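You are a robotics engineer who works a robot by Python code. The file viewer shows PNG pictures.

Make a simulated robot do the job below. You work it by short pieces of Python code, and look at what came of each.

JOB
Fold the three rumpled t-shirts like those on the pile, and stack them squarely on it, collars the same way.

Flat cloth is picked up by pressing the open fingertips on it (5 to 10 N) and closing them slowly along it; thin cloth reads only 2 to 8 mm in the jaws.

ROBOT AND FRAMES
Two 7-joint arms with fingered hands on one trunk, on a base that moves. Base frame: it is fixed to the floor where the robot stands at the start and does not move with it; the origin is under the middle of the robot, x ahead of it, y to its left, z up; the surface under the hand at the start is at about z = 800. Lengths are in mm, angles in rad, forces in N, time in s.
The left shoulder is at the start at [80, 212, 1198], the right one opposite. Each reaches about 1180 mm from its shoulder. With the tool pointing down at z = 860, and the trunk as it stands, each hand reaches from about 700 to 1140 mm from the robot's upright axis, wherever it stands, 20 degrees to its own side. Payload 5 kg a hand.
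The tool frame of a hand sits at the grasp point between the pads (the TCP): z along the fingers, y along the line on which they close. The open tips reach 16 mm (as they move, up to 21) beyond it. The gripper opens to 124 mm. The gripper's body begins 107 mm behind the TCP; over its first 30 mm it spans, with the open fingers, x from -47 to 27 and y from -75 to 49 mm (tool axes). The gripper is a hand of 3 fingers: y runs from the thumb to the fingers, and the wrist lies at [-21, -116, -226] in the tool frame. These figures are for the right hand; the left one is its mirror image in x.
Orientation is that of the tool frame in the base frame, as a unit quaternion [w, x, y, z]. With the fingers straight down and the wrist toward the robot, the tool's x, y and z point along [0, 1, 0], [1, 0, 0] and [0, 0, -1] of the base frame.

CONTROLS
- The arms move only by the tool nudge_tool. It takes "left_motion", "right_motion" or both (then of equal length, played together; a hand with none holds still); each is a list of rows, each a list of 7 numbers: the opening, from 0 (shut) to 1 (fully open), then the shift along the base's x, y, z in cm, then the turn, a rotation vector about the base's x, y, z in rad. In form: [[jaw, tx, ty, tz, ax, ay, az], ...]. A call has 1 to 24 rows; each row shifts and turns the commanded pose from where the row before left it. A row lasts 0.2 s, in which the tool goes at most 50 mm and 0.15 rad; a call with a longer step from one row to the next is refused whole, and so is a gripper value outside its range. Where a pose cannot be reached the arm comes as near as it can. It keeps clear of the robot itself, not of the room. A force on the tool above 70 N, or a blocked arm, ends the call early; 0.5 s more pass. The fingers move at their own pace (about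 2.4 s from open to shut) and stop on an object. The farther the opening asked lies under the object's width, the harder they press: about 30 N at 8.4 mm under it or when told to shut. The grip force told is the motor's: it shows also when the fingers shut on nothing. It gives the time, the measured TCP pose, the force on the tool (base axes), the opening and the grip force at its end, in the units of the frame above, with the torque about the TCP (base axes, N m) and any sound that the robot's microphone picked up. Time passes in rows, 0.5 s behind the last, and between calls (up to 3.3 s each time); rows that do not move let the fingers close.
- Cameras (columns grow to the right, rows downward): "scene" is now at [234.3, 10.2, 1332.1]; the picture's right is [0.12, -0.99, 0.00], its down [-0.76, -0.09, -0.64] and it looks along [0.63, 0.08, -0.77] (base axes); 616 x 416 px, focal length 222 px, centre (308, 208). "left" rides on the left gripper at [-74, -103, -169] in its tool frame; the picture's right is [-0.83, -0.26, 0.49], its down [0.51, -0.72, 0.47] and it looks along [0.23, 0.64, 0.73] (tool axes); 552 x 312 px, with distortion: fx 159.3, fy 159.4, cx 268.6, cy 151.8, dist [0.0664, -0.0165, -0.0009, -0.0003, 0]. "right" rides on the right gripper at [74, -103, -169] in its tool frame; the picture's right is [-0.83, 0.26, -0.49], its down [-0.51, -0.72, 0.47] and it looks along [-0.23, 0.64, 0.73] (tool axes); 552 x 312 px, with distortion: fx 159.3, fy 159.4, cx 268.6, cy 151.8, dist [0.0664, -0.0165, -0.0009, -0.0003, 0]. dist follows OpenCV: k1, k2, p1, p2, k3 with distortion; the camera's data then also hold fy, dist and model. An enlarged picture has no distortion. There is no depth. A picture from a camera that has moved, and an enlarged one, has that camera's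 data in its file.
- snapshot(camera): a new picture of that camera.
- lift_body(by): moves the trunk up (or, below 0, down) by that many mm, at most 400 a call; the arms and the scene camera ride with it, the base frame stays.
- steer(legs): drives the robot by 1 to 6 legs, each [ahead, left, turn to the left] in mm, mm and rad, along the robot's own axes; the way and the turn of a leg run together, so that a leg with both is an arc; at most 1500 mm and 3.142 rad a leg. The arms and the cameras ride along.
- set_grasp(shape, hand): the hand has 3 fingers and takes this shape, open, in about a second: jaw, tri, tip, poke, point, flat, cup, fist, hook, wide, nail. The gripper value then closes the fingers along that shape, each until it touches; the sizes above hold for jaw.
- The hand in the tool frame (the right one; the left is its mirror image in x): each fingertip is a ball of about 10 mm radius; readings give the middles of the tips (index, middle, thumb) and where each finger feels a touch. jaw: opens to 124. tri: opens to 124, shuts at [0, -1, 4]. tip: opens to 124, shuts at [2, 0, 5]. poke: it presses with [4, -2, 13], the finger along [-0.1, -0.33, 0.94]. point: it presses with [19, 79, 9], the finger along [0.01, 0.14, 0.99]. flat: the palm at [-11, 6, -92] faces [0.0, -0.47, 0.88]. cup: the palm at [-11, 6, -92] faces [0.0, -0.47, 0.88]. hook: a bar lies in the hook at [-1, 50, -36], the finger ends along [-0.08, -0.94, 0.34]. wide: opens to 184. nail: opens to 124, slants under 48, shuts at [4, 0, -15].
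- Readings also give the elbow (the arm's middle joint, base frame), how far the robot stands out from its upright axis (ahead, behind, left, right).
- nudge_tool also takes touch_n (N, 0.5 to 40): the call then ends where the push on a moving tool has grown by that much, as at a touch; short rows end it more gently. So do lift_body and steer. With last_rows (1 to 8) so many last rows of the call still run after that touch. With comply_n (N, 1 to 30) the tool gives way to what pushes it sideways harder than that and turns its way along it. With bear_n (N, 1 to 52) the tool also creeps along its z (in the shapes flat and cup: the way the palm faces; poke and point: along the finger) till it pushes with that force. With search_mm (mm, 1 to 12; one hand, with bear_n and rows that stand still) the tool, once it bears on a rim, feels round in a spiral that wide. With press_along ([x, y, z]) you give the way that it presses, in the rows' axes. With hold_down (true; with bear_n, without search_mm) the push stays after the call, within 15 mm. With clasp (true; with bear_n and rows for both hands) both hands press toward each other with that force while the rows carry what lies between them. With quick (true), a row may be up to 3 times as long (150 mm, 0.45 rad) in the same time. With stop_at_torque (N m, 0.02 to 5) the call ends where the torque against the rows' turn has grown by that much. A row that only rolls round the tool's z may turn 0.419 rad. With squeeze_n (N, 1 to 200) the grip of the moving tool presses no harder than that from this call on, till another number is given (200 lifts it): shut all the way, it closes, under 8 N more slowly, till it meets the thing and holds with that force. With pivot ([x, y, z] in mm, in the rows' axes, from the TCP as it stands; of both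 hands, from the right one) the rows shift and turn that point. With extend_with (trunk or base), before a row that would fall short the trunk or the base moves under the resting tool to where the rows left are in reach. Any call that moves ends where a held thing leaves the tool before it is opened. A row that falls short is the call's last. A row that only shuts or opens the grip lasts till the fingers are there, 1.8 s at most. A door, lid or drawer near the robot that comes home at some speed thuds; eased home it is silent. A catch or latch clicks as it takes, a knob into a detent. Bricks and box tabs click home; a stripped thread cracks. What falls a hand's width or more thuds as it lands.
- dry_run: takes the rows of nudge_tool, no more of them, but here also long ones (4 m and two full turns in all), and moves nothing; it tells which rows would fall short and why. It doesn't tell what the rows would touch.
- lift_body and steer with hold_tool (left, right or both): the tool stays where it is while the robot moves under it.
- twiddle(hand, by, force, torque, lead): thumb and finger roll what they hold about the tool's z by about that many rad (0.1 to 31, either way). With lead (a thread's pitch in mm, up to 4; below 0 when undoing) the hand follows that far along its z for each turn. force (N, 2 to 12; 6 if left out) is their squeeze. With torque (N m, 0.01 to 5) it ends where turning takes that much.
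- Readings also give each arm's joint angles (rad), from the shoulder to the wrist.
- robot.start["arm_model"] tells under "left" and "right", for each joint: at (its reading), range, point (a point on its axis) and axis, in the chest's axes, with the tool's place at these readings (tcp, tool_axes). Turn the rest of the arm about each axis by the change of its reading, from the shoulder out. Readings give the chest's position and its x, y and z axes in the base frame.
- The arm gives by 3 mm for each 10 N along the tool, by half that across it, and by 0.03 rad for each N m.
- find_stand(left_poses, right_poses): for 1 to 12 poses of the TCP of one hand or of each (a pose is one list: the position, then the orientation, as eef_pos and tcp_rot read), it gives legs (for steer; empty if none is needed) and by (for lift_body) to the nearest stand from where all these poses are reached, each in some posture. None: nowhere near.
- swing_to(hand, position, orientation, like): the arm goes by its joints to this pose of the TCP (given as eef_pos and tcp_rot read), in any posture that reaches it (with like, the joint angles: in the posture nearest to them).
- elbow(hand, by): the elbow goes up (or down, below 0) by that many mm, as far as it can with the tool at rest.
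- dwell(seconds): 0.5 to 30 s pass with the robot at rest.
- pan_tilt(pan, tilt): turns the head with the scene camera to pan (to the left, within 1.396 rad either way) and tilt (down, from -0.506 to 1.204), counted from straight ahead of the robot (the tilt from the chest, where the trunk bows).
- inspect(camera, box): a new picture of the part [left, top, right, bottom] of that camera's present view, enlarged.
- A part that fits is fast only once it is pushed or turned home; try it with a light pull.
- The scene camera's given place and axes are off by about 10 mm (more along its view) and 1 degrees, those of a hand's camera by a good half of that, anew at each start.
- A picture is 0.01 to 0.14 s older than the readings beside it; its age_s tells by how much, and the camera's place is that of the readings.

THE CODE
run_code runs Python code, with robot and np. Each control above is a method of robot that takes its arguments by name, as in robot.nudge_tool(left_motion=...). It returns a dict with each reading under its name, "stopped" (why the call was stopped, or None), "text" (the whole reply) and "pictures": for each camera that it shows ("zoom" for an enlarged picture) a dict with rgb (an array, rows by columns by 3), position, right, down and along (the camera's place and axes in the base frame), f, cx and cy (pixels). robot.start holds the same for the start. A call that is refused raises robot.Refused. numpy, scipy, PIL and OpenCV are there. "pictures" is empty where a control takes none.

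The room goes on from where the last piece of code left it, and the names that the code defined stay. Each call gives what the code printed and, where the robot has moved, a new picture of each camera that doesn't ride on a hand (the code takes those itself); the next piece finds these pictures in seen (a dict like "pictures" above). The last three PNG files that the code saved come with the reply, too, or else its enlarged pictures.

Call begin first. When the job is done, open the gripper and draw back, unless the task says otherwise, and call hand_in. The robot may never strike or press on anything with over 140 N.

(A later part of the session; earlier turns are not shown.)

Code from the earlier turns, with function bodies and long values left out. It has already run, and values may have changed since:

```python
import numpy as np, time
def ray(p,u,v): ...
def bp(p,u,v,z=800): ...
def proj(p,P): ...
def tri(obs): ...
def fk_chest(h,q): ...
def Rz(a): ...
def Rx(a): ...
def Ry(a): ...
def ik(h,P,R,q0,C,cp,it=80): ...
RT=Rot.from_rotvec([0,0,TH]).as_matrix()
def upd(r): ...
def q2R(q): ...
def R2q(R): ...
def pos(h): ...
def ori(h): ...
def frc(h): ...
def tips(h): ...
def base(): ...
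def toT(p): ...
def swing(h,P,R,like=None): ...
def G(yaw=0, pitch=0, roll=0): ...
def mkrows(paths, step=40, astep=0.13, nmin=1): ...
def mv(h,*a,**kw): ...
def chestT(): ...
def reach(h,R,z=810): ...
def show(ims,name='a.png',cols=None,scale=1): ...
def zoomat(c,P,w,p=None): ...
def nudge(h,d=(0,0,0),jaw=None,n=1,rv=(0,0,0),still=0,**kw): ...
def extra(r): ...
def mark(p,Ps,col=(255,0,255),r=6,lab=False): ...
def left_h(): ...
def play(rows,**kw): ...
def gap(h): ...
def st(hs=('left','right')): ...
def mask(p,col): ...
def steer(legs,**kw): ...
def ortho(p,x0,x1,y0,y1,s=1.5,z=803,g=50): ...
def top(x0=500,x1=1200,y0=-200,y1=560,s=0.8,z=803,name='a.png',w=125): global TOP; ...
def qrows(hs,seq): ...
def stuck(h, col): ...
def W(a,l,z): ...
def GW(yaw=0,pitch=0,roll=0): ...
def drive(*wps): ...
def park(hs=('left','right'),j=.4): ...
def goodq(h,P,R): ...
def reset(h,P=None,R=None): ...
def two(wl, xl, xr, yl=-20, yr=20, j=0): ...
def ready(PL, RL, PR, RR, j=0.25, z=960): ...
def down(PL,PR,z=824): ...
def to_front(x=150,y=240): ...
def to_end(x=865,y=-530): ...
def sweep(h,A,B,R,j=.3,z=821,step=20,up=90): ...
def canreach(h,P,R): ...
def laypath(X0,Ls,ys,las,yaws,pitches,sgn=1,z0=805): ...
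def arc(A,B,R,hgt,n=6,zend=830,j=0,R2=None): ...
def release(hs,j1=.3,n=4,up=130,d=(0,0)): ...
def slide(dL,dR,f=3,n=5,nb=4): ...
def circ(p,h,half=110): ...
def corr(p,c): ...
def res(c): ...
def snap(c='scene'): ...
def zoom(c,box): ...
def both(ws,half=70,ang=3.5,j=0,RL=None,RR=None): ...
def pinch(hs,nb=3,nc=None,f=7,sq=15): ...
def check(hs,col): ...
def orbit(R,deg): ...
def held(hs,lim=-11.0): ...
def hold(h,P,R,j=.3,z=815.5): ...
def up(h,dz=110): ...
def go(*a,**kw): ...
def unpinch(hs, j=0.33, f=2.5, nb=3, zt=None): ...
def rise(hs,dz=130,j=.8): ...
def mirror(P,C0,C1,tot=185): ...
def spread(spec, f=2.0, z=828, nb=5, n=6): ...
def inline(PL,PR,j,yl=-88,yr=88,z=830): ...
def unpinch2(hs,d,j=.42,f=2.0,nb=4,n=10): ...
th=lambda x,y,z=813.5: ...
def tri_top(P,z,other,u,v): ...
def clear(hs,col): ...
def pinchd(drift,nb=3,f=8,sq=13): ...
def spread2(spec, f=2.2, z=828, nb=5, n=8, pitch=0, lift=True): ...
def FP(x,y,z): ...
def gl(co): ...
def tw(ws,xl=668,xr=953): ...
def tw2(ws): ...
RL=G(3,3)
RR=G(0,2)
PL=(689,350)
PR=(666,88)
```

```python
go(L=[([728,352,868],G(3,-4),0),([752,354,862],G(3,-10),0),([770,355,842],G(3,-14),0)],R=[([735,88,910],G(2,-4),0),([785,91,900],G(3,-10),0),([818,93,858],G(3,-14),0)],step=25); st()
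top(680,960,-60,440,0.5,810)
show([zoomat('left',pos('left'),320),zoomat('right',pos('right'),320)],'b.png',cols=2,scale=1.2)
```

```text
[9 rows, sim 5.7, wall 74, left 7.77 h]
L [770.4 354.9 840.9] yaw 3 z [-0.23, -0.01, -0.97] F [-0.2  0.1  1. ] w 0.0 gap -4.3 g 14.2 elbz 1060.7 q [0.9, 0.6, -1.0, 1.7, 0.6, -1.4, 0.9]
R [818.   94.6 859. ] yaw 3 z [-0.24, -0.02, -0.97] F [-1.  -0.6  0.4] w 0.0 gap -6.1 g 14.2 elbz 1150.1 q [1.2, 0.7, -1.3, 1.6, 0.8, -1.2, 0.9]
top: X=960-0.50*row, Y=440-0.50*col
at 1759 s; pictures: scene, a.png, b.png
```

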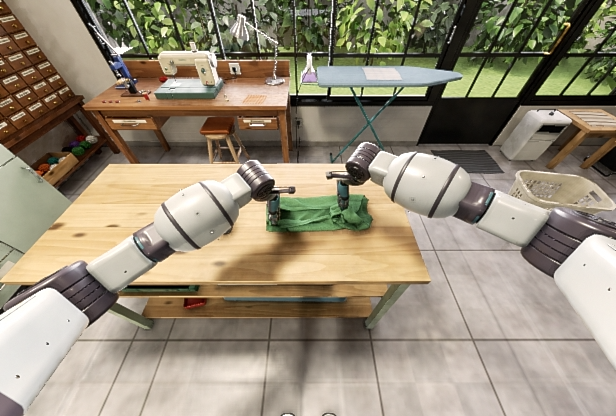

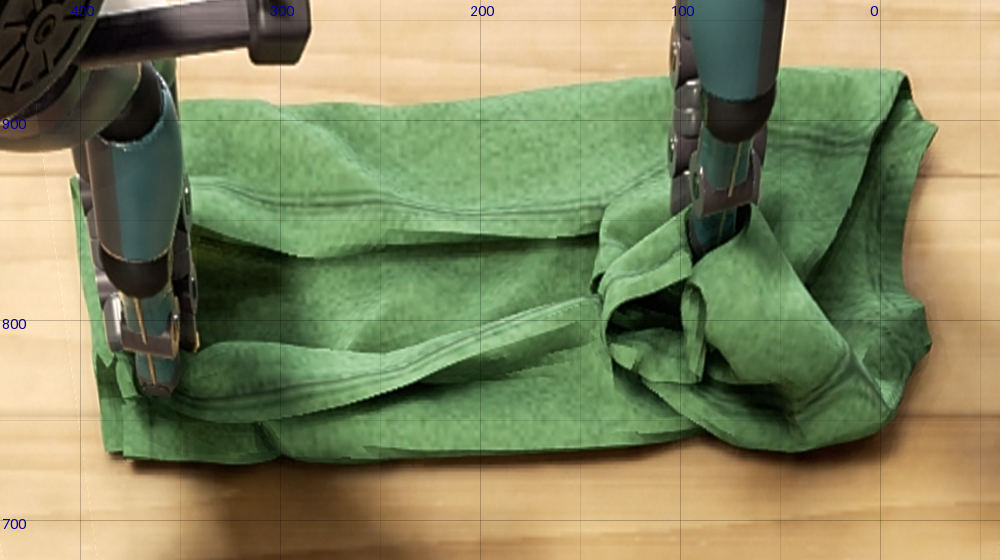

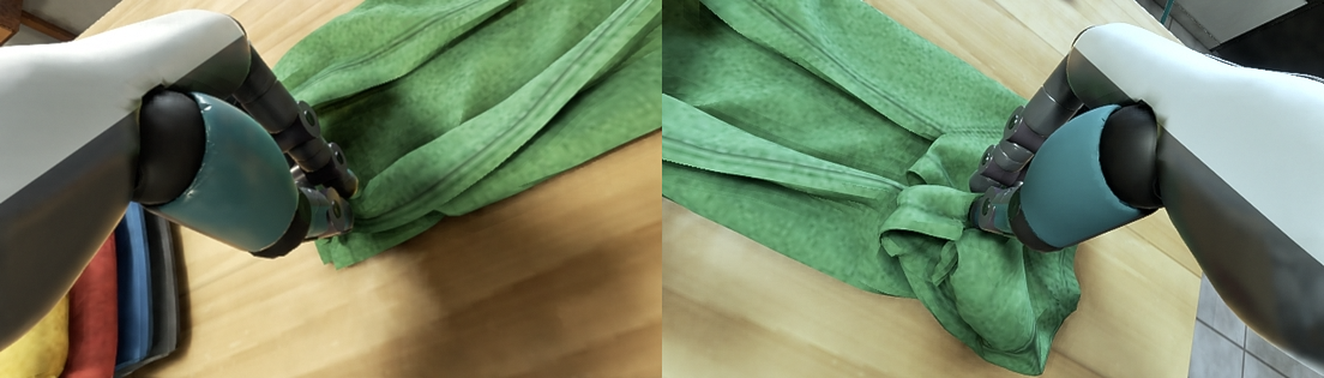

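```python
go(L=[([774,356,838],G(3,-18),0)],R=[([843,102,848],G(3,-18),0)],step=14); st()
kw={}
for h,k in(('left','L'),('right','R')):
    P=pos(h); kw[k]=[(P+[4,0,1],None,.1),(P+[9,0,3],None,.2),(P+[16,0,5],None,.3),(P+[26,0,8],None,.4),(P+[38,0,18],None,.5),(P+[48,0,45],None,.6),(P+[50,0,90],None,.7),(P+[45,0,150],None,.8)]
go(step=48,**kw)
print(clear(['left','right'],'green'))
top(680,960,-60,440,0.5,812)
```

```text
[3 rows, sim 4.0, wall 40, left 7.75 h]
L [772.6 355.2 837.1] yaw 3 z [-0.31, -0.01, -0.95] F [-0.6 -0.9 -0.6] w 0.0 gap -3.8 g 14.6 elbz 1064.7 q [0.9, 0.6, -1.0, 1.6, 0.6, -1.5, 0.9]
R [842.2 102.4 846.4] yaw 3 z [-0.31, -0.01, -0.95] F [ 0.3 -0.4 -0.6] w 0.0 gap -6.1 g 13.6 elbz 1149.9 q [1.2, 0.6, -1.3, 1.4, 0.9, -1.2, 0.8]
   [9 rows, sim 3.0, wall 22, left 7.74 h]
   [7 rows, sim 2.7, wall 3, left 7.74 h]
True
top: X=960-0.50*row, Y=440-0.50*col
at 1768 s; pictures: scene, a.png
```

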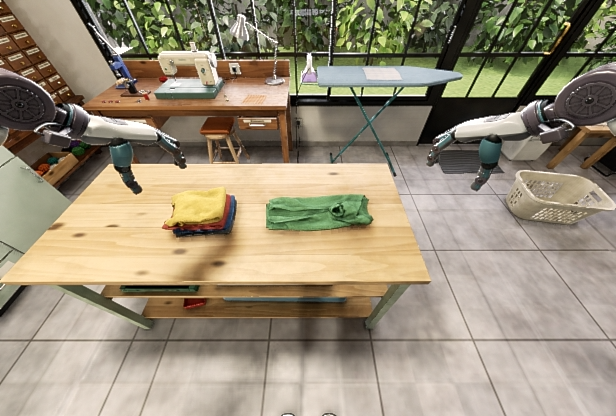

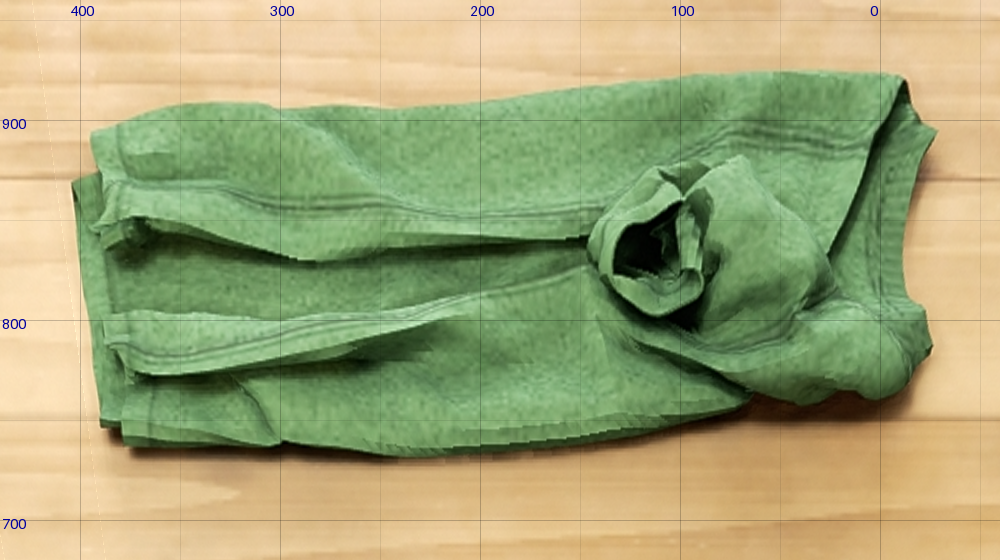

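```python
drive((170,230,0))
go(L=([770,380,1020],G(-5),.15),R=([790,80,1020],G(5),.15),step=48)
spread2({'left':((744,348),(742,348),(774,350),(842,354)),'right':((762,100),(760,100),(794,104),(892,114))},f=2.8,z=830,pitch=3,nb=6,n=12)
print(clear(['left','right'],'green'))
top(680,960,-60,440,0.5,812)
```

```text
[steer sim 2.0 wall 2] [165.8 226.6  -0.4]
   [6 rows, sim 2.5, wall 3, left 7.73 h]
   [5 rows, sim 2.0, wall 3, left 7.73 h]
   [2 rows, sim 1.0, wall 7, left 7.73 h]
   [19 rows, sim 4.3, wall 64, left 7.71 h]
L [790.8 349.4 819.5] yaw 4 z [0.05, 0.01, -1.0] F [-0.5 -0.5  1.2] w 84.7 gap 82.5 g 0.0 elbz 1023.1 q [0.7, 0.7, -1.0, 1.9, 0.2, -1.3, 1.1]
R [825.1 107.4 819.5] yaw 6 z [0.05, 0.01, -1.0] F [0.5 1.1 0.8] w 113.0 gap 114.7 g 0.2 elbz 1099.7 q [1.0, 0.8, -1.2, 1.9, 0.3, -1.1, 1.1]
   [3 rows, sim 1.1, wall 16, left 7.71 h]
   [8 rows, sim 2.8, wall 8, left 7.71 h]
True
top: X=960-0.50*row, Y=440-0.50*col
at 1783 s; pictures: scene, a.png
```

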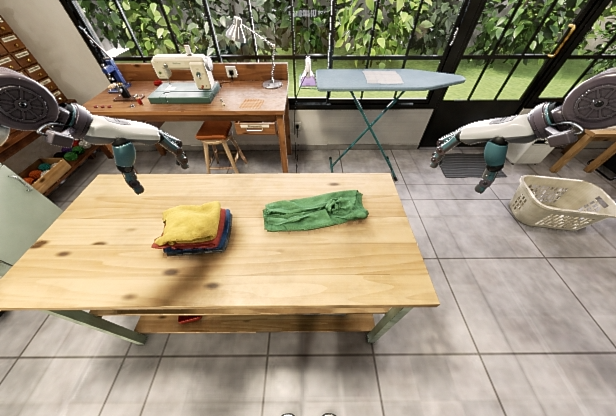

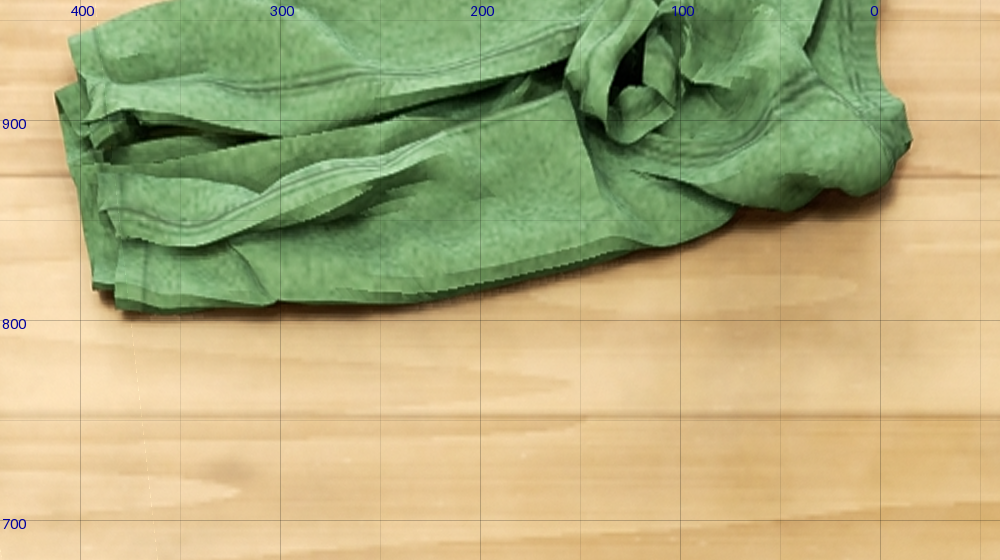

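```python
top(770,1070,-60,440,0.5,812)
go(L=([880,500,980],G(-75,10),.9),R=([920,-70,960],G(75,10),.9),step=48)
b=zoomat('left',[880,330,812],160); c=zoomat('right',[930,90,820],150)
show([b,c],'b.png',cols=1,scale=1.8)
```

```text
top: X=1070-0.50*row, Y=440-0.50*col
   [6 rows, sim 2.4, wall 2, left 7.70 h]
at 1786 s; pictures: scene, a.png, b.png
```

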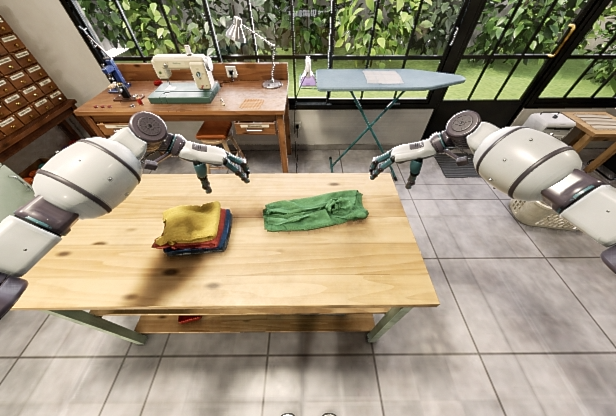

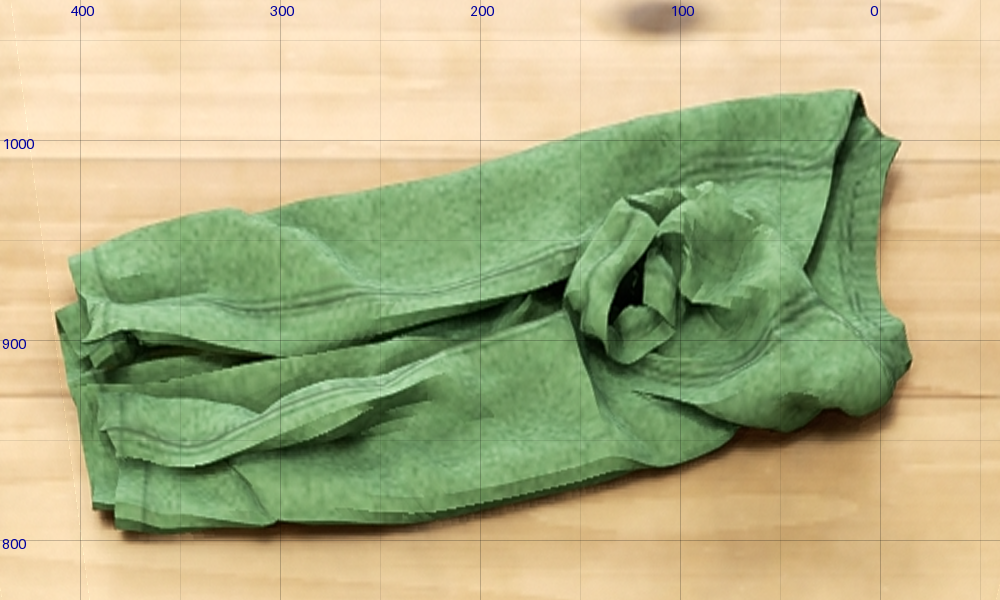

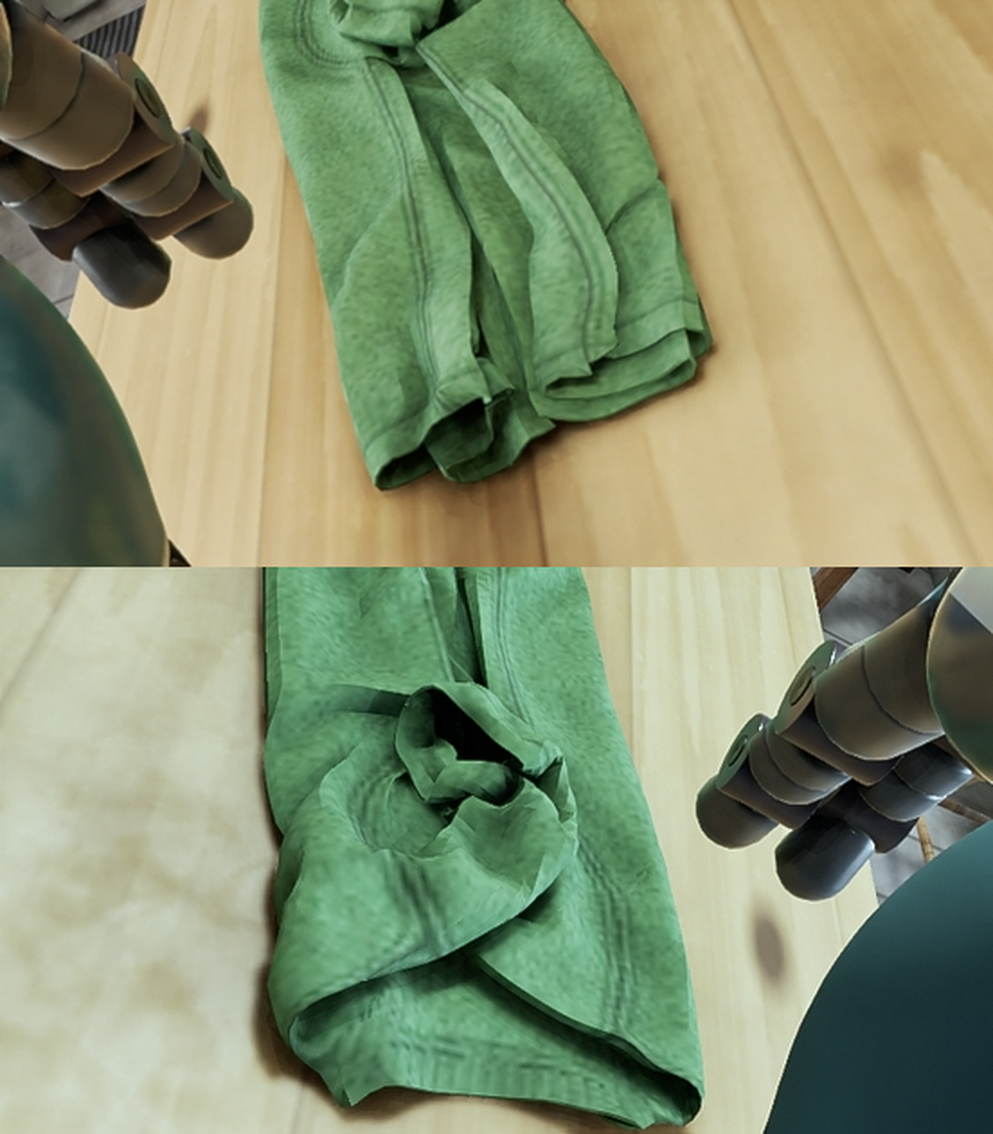

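```python
go(L=([870,400,1020],G(5),.6),R=(W(600,-380,1120),GW(35),.8),step=48)
spread2({'left':((825,362),(810,360),(928,372),(945,374))},f=5,z=826,pitch=0,nb=6,n=6)
print(clear(['left'],'green'))
top(770,1070,-60,440,0.5,812)
ps=zoomat('scene',[930,100,825],50); show([ps],'b.png',scale=1.6)
```

```text
[11 rows, sim 3.4, wall 5, left 7.69 h]
   [4 rows, sim 1.9, wall 2, left 7.69 h]
   [2 rows, sim 0.9, wall 7, left 7.68 h]
   [13 rows, sim 3.5, wall 76, left 7.66 h]
L [877.3 365.2 816.6] yaw 6 z [0.0, -0.0, -1.0] F [-0.4  0.7  7.2] w 113.1 gap 107.6 g 1.8 elbz 1038.1 q [0.8, 0.6, -0.9, 1.7, 0.3, -1.3, 1.0]
   [3 rows, sim 1.1, wall 10, left 7.66 h]
   [8 rows, sim 2.1, wall 2, left 7.66 h]
True
top: X=1070-0.50*row, Y=440-0.50*col
at 1799 s; pictures: scene, a.png, b.png
```

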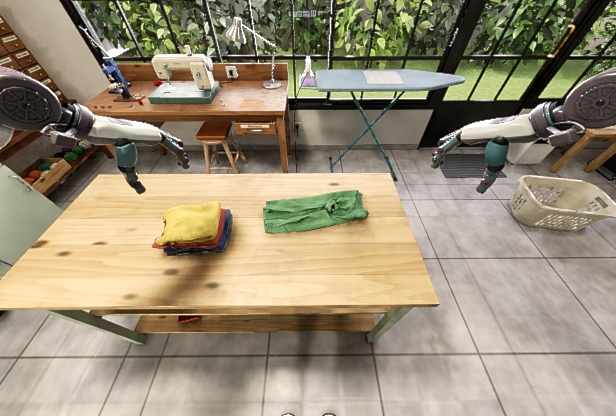

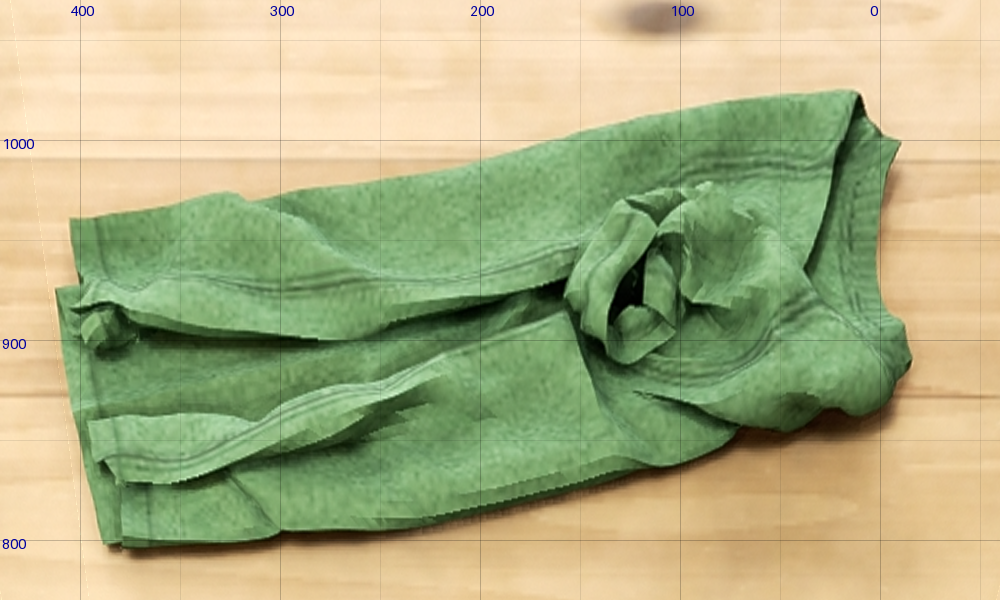

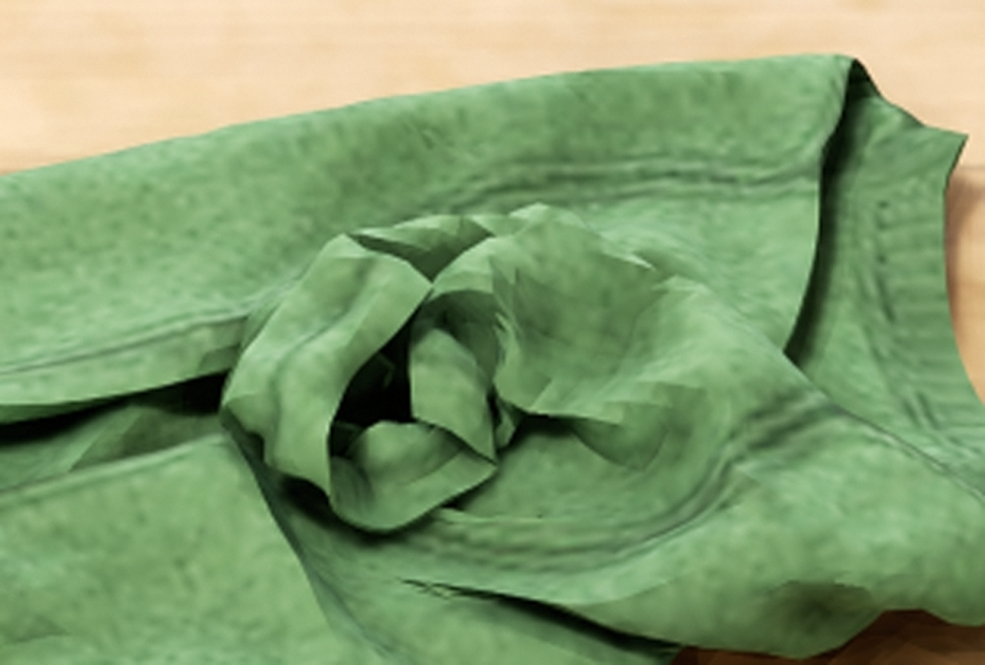

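```python
for n,a_,b_ in [('rim near',(335,515),(412,693)),('corner1',(430,290),(545,748)),('corner2',(495,462),(428,797)),('top fold',(540,205),(577,845))]:
    print(n,tri([(ps,a_[0]/1.6,a_[1]/1.6),(c,b_[0]/1.8,(b_[1]-567)/1.8)]))
mv('left',([850,500,960],G(-75,10),.9),step=48)
b=zoomat('left',[850,350,812],110); a=zoomat('scene',[850,340,815],60)
show([a,b],cols=1,scale=1.6)
```

```text
rim near (array([883.7, 140.1, 829.6]), [4.9, 4.9])
corner1 (array([931.8, 118.4, 846.1]), [6.6, 6.6])
corner2 (array([902.5, 104. , 818.5]), [1.5, 1.5])
top fold (array([957.8,  90.6, 835.7]), [0.8, 0.8])
   [6 rows, sim 2.3, wall 3, left 7.65 h]
at 1801 s; pictures: scene, a.png
```

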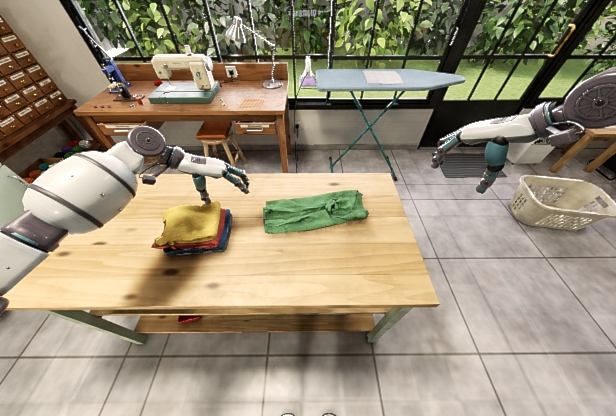

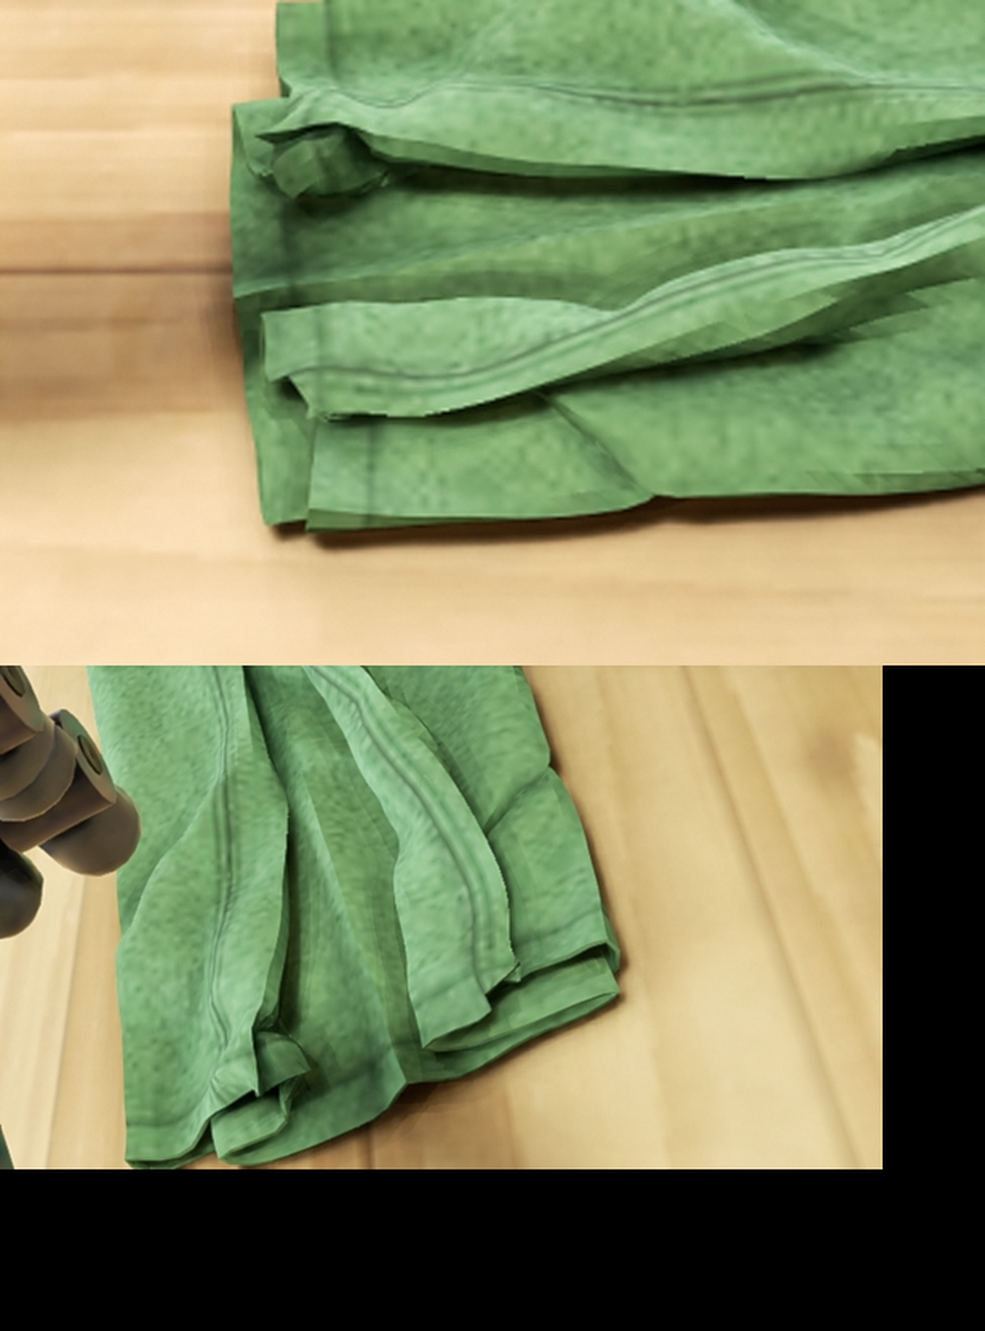

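```python
R_=G(8,0)
go(L=(W(600,380,1120),GW(-35),.8),R=([912,122,1000],R_,.52),step=48)
mv('right',([912,122,880],R_,.52),step=48); mv('right',([912,122,838],R_,.52),step=22); st(['right'])
play({'right':[[0,0,0,0,0,0,0]]*9},squeeze_n=13); st(['right'])
mv('right',([905,118,880],R_,0),([880,110,920],R_,0),([855,100,945],R_,0),step=25); st(['right'])
mv('left',([850,330,1000],G(-75,25),.9),step=48)
show([zoomat('scene',[880,100,870],110),zoomat('right',pos('right')-[0,0,50],240),zoomat('left',[870,100,870],150)],cols=2,scale=1.3)
```

```text
[8 rows, sim 2.8, wall 3, left 7.64 h]
   [3 rows, sim 1.2, wall 1, left 7.64 h]
   [2 rows, sim 0.9, wall 4, left 7.64 h]
R [913.  123.8 839.1] yaw 8 z [0.0, -0.0, -1.0] F [-1.  -0.1 -0.1] w 63.8 gap 65.5 g 0.1 elbz 1117.9 q [1.1, 0.6, -1.3, 1.6, 0.5, -1.1, 0.9]
   [9 rows, sim 3.4, wall 28, left 7.63 h]
R [912.9 123.6 839.2] yaw 8 z [0.0, -0.0, -1.0] F [-0.3 -0.2 -0.2] w 0.0 gap -7.0 g 12.9 elbz 1118.8 q [1.1, 0.6, -1.3, 1.6, 0.5, -1.1, 0.9]
   [6 rows, sim 1.7, wall 18, left 7.63 h]
R [855.1 100.2 944. ] yaw 8 z [0.0, 0.0, -1.0] F [ 0.4 -0.3 -1. ] w 0.0 gap -7.0 g 12.9 elbz 1161.0 q [1.2, 0.8, -1.2, 1.9, 0.6, -1.2, 1.0]
   [7 rows, sim 1.9, wall 17, left 7.62 h]
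at 1813 s; pictures: scene, a.png
```

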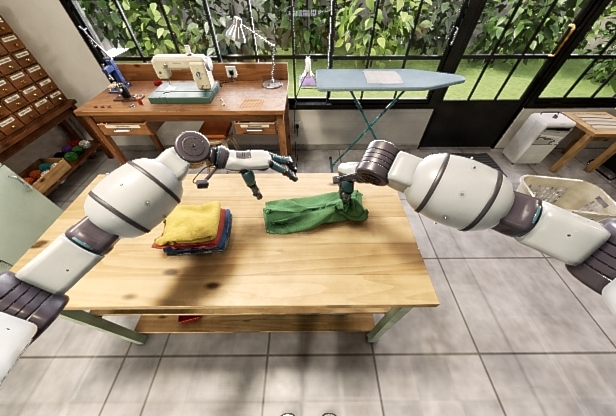

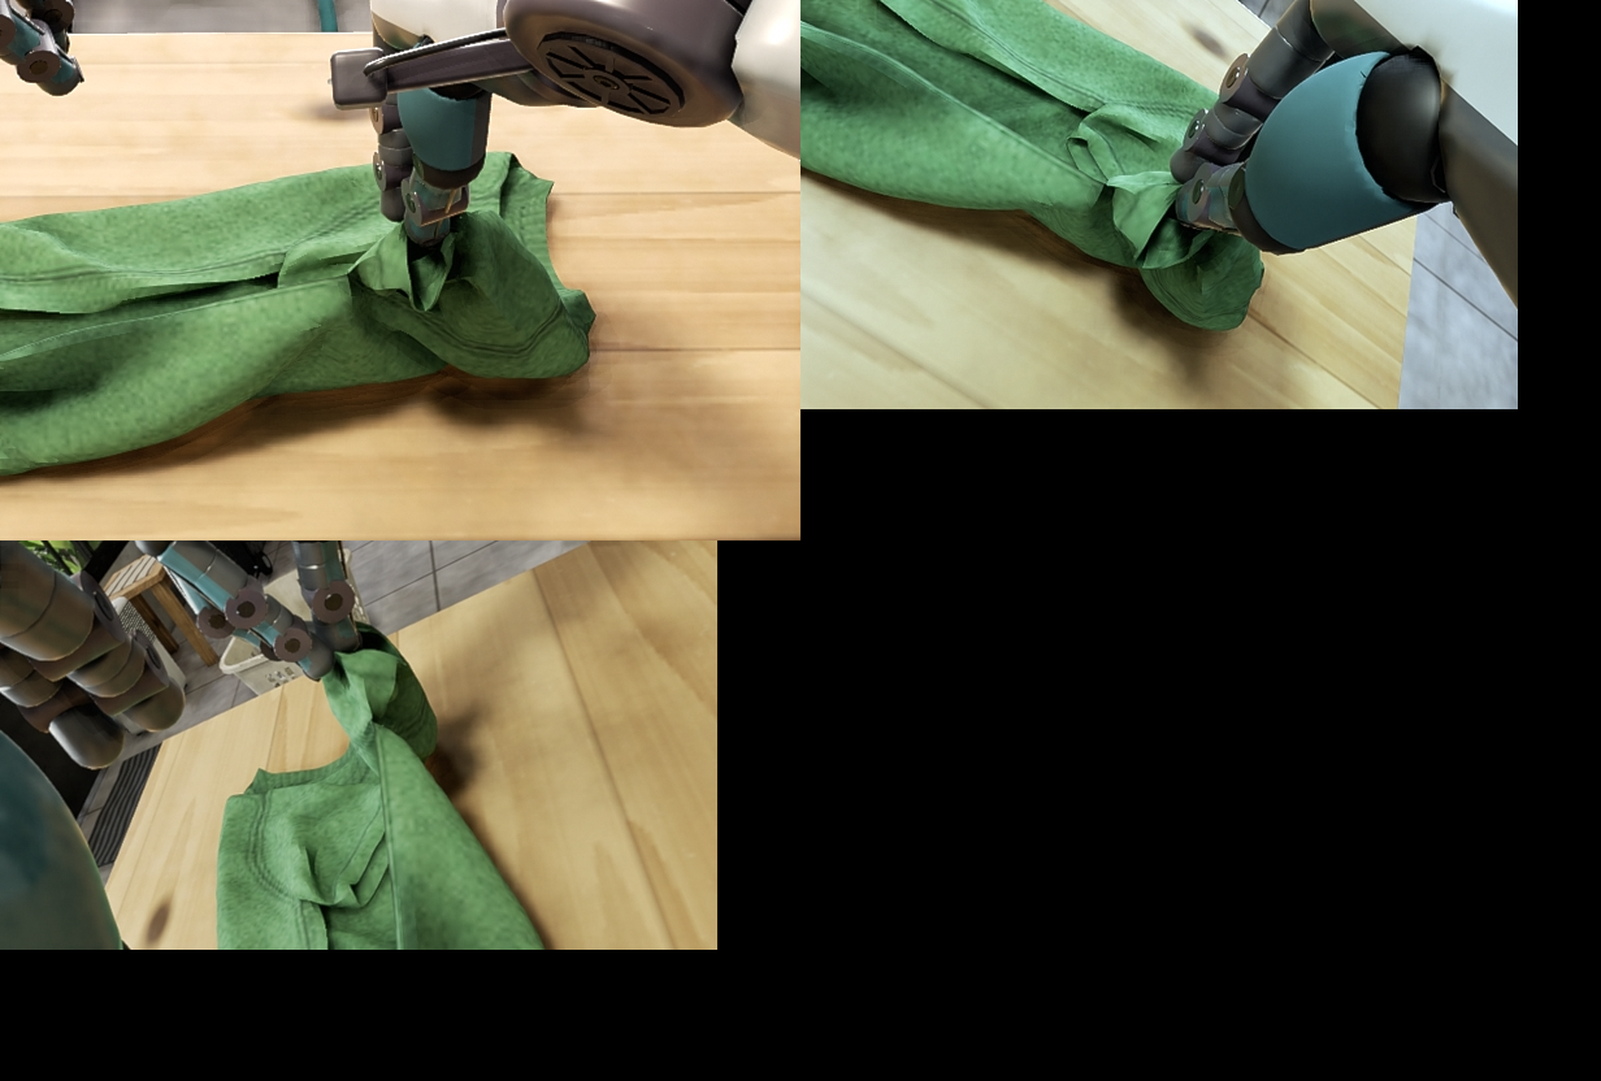

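```python
mv('left',(W(600,380,1120),GW(-35),.8),step=48)
mv('right',([895,106,930],G(8,-6),0),([930,112,890],G(8,-12),0),([950,116,848],G(8,-15),0),step=22); st(['right'])
top(770,1070,-60,440,0.5,812,name='b.png')
P=pos('right')
mv('right',(P+[4,0,1],None,.1),(P+[9,0,3],None,.2),(P+[16,0,5],None,.3),(P+[26,0,8],None,.4),(P+[38,0,18],None,.5),(P+[48,0,45],None,.6),(P+[50,0,90],None,.7),(P+[45,0,150],None,.8),step=48)
print(clear(['right'],'green'))
top(770,1070,-60,440,0.5,812)
```

```text
[7 rows, sim 2.8, wall 29, left 7.60 h]
   [8 rows, sim 2.3, wall 27, left 7.59 h]
R [949.  117.3 847.5] yaw 8 z [-0.26, -0.03, -0.97] F [-0.4  0.1  0.9] w 0.0 gap -7.0 g 13.2 elbz 1142.9 q [1.2, 0.5, -1.2, 1.4, 0.9, -1.2, 0.7]
top: X=1070-0.50*row, Y=440-0.50*col
   [9 rows, sim 2.4, wall 31, left 7.58 h]
   [8 rows, sim 2.9, wall 4, left 7.58 h]
True
top: X=1070-0.50*row, Y=440-0.50*col
at 1823 s; pictures: scene, b.png, a.png
```

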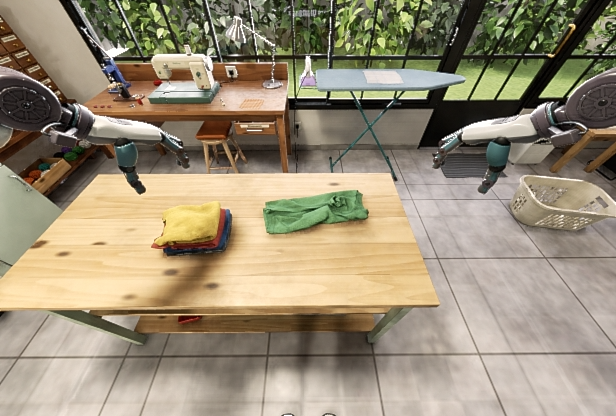

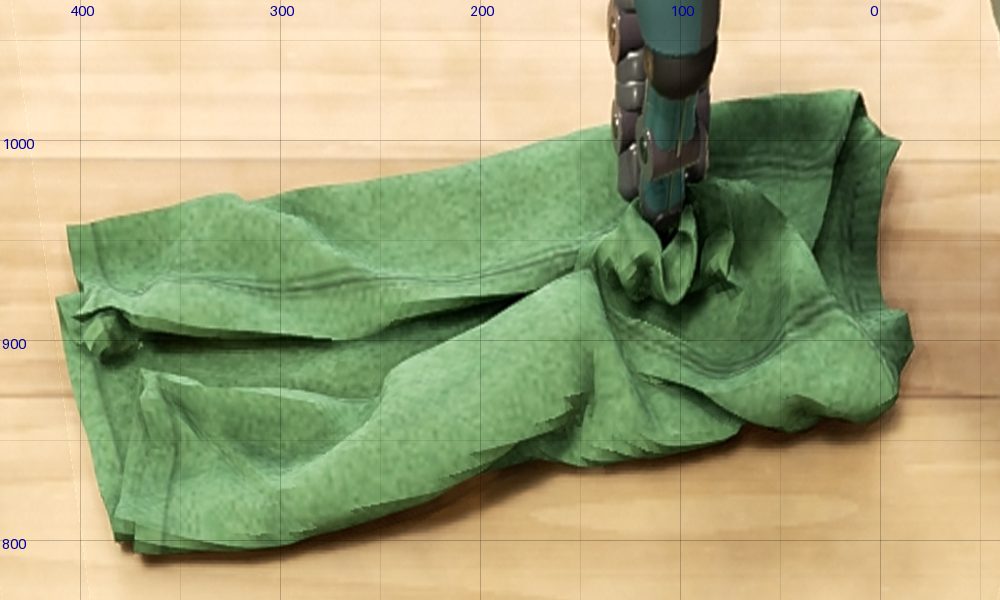

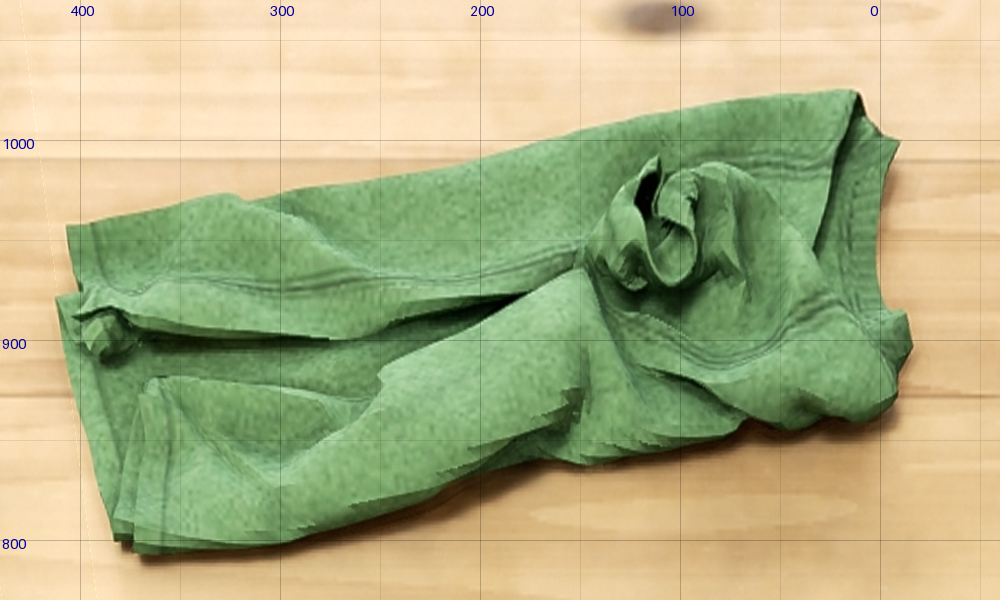

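```python
mv('left',([872,240,1000],G(-85),.15),step=48)
hold('left',(872,240),G(-85),j=.15,z=816.5)
mv('right',([880,80,1020],G(8,8),.15),step=48)
spread2({'right':((866,96),(865,96),(902,100),(1002,116))},f=6,z=830,pitch=8,nb=7,n=14,lift=False)
show([zoomat('scene',[930,110,825],100),zoomat('right',pos('right'),240)],'b.png',scale=1.2)
go(L=(pos('left')+[0,0,100],None,None),R=(pos('right')+[0,0,100],None,None),step=34)
print(clear(['left','right'],'green'))
top(770,1070,-60,440,0.5,812)
```

```text
[9 rows, sim 2.9, wall 4, left 7.57 h]
   [4 rows, sim 1.4, wall 4, left 7.57 h]
   [2 rows, sim 1.0, wall 7, left 7.57 h]
   [2 rows, sim 0.9, wall 6, left 7.57 h]
hold left [871.7 241.5 819.1] [1.6 0.1 7.4]
   [6 rows, sim 2.5, wall 23, left 7.56 h]
   [4 rows, sim 1.5, wall 16, left 7.56 h]
   [2 rows, sim 0.9, wall 14, left 7.55 h]
   [22 rows, sim 4.9, wall 73, left 7.53 h]
R [935.  107.2 826.3] yaw 9 z [0.13, 0.02, -0.99] F [ 2.  -0.5  5.5] w 109.5 gap 113.6 g 0.1 elbz 1095.3 q [1.0, 0.7, -1.2, 1.6, 0.4, -0.9, 0.9]
   [3 rows, sim 2.0, wall 18, left 7.53 h]
   [9 rows, sim 3.1, wall 4, left 7.52 h]
True
top: X=1070-0.50*row, Y=440-0.50*col
at 1844 s; pictures: scene, b.png, a.png
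```

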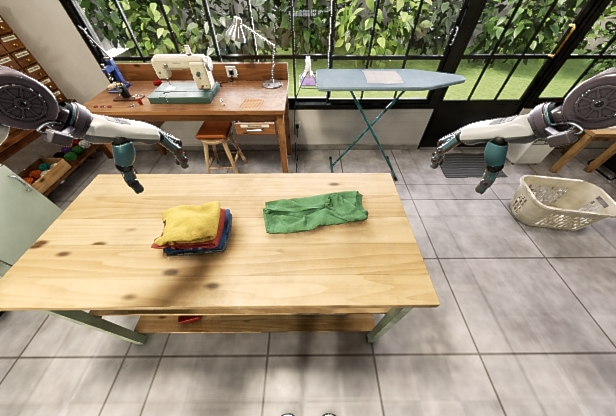

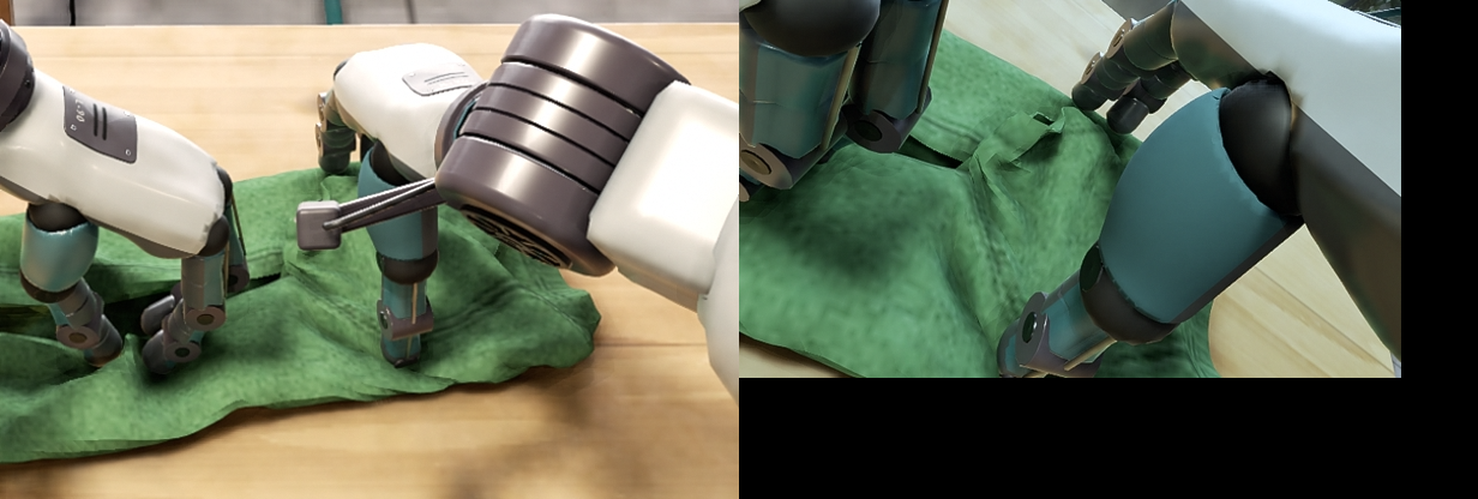

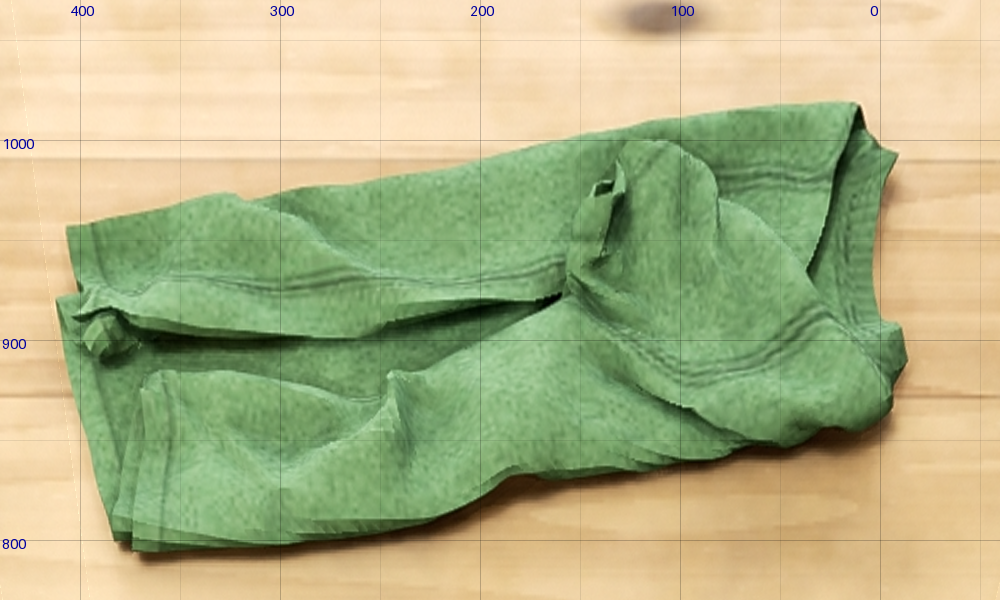

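```python
go(L=([865,300,1020],G(-82),.5),R=([930,0,1020],G(8),.7),step=48)
spread2({'left':((856,292),(851,322),(872,208),(872,207)),'right':((884,14),(872,12),(990,26),(992,26))},f=3,z=828,pitch=0,nb=6,n=6)
print(clear(['left','right'],'green'))
top(770,1070,-60,440,0.5,812)
show([zoomat('scene',[930,40,815],60)],'b.png',scale=1.5)
```

```text
[7 rows, sim 2.6, wall 3, left 7.52 h]
   [5 rows, sim 2.3, wall 3, left 7.52 h]
   [2 rows, sim 0.9, wall 9, left 7.51 h]
   [13 rows, sim 3.1, wall 36, left 7.50 h]
L [862.  264.7 819.2] yaw -79 z [0.0, 0.0, -1.0] F [0.3 0.8 2.1] w 104.1 gap 103.6 g 5.6 elbz 1067.1 q [1.0, 0.5, -1.0, 1.4, 1.3, -1.1, -0.8]
R [933.2  19.  819. ] yaw 6 z [-0.0, -0.0, -1.0] F [0.2 0.6 2.8] w 101.9 gap 103.2 g 0.0 elbz 1127.7 q [1.1, 0.8, -1.2, 1.6, 0.6, -0.9, 0.8]
   [3 rows, sim 1.0, wall 7, left 7.50 h]
   > stopped in row 3 (left hand): the held thing left the tool; the commanded pose is now the measured one
!! off left [  2.8  -1.9 -46.7]
!! off right [  4.5  -1.8 -50.8]
   [2 rows, sim 0.9, wall 3, left 7.50 h]
!! off right [-4.9  2.2 -2.9]
   [9 rows, sim 3.0, wall 4, left 7.50 h]
True
top: X=1070-0.50*row, Y=440-0.50*col
at 1858 s; pictures: scene, a.png, b.png
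```

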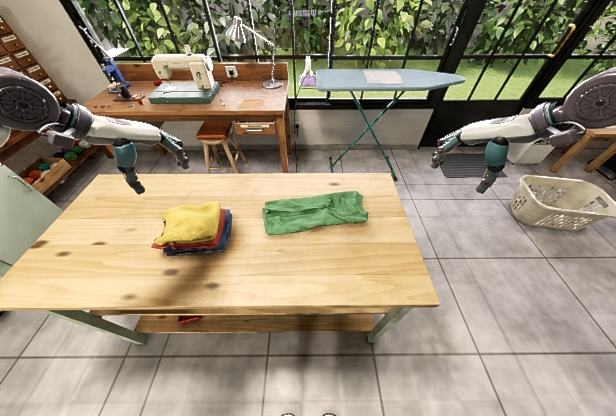

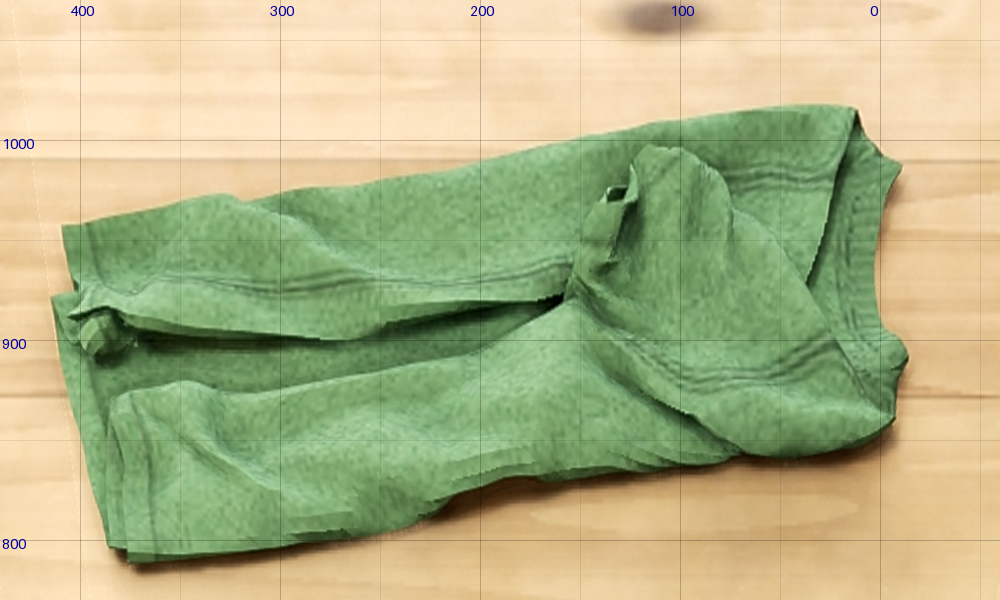

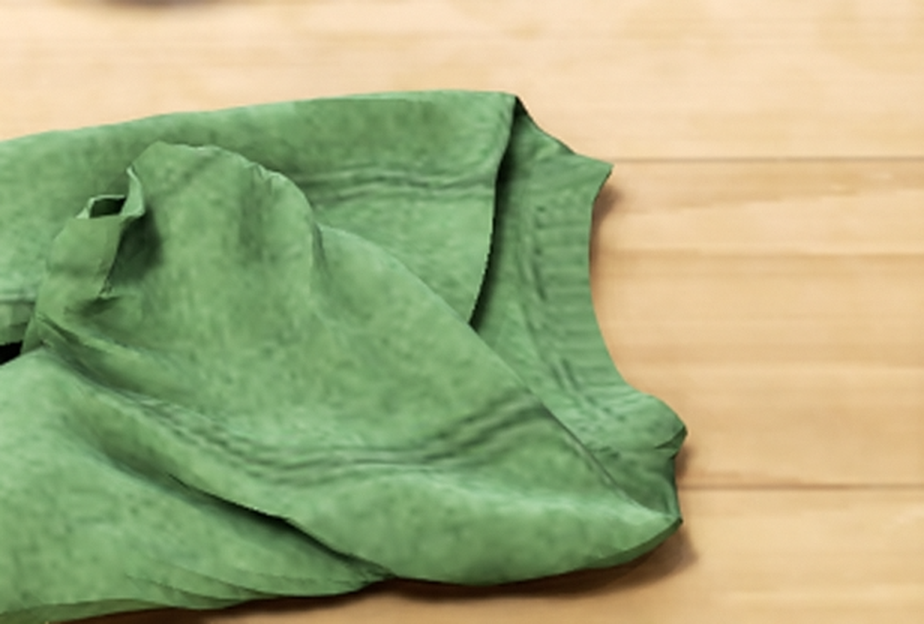

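```python
go(L=([880,335,1020],G(8),.75),R=([928,62,1020],G(8),.75),step=48)
go(L=([880,335,875],None,None),R=([928,62,875],None,None),step=48)
go(L=([880,335,826],None,None),R=([928,62,826],None,None),step=25)
n=9; rows={}
for h,d in(('left',(-58,4)),('right',(-86,0))):
    v=[float(a) for a in RT@np.array([d[0],d[1],0.])/10/n]
    rows[h]=[[.75,0,0,0,0,0,0]]*6+[[.75]+v+[0,0,float(np.radians(-5.5/n))]]*n+[[.75,0,0,0,0,0,0]]
play(rows,bear_n=4); st()
go(L=(pos('left')+[0,0,100],None,None),R=(pos('right')+[0,0,100],None,None),step=34)
print(clear(['left','right'],'green'))
top(690,990,-60,440,0.5,812)
```

```text
[7 rows, sim 1.9, wall 2, left 7.48 h]
   [4 rows, sim 1.8, wall 2, left 7.48 h]
   [2 rows, sim 1.6, wall 10, left 7.48 h]
   [16 rows, sim 3.5, wall 37, left 7.47 h]
L [822.3 339.3 818.3] yaw 2 z [0.0, -0.01, -1.0] F [ 1.1 -0.4  4. ] w 62.8 gap 61.0 g 0.1 elbz 1039.6 q [0.8, 0.6, -1.0, 1.9, 0.3, -1.3, 1.1]
R [842.6  60.4 819.3] yaw 2 z [0.0, 0.0, -1.0] F [ 1.7 -0.4  3.6] w 83.1 gap 82.4 g 0.7 elbz 1107.3 q [1.0, 0.8, -1.2, 1.8, 0.4, -1.1, 1.1]
   [3 rows, sim 1.1, wall 8, left 7.47 h]
   [7 rows, sim 2.8, wall 3, left 7.47 h]
True
top: X=990-0.50*row, Y=440-0.50*col
at 1871 s; pictures: scene, a.png
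```

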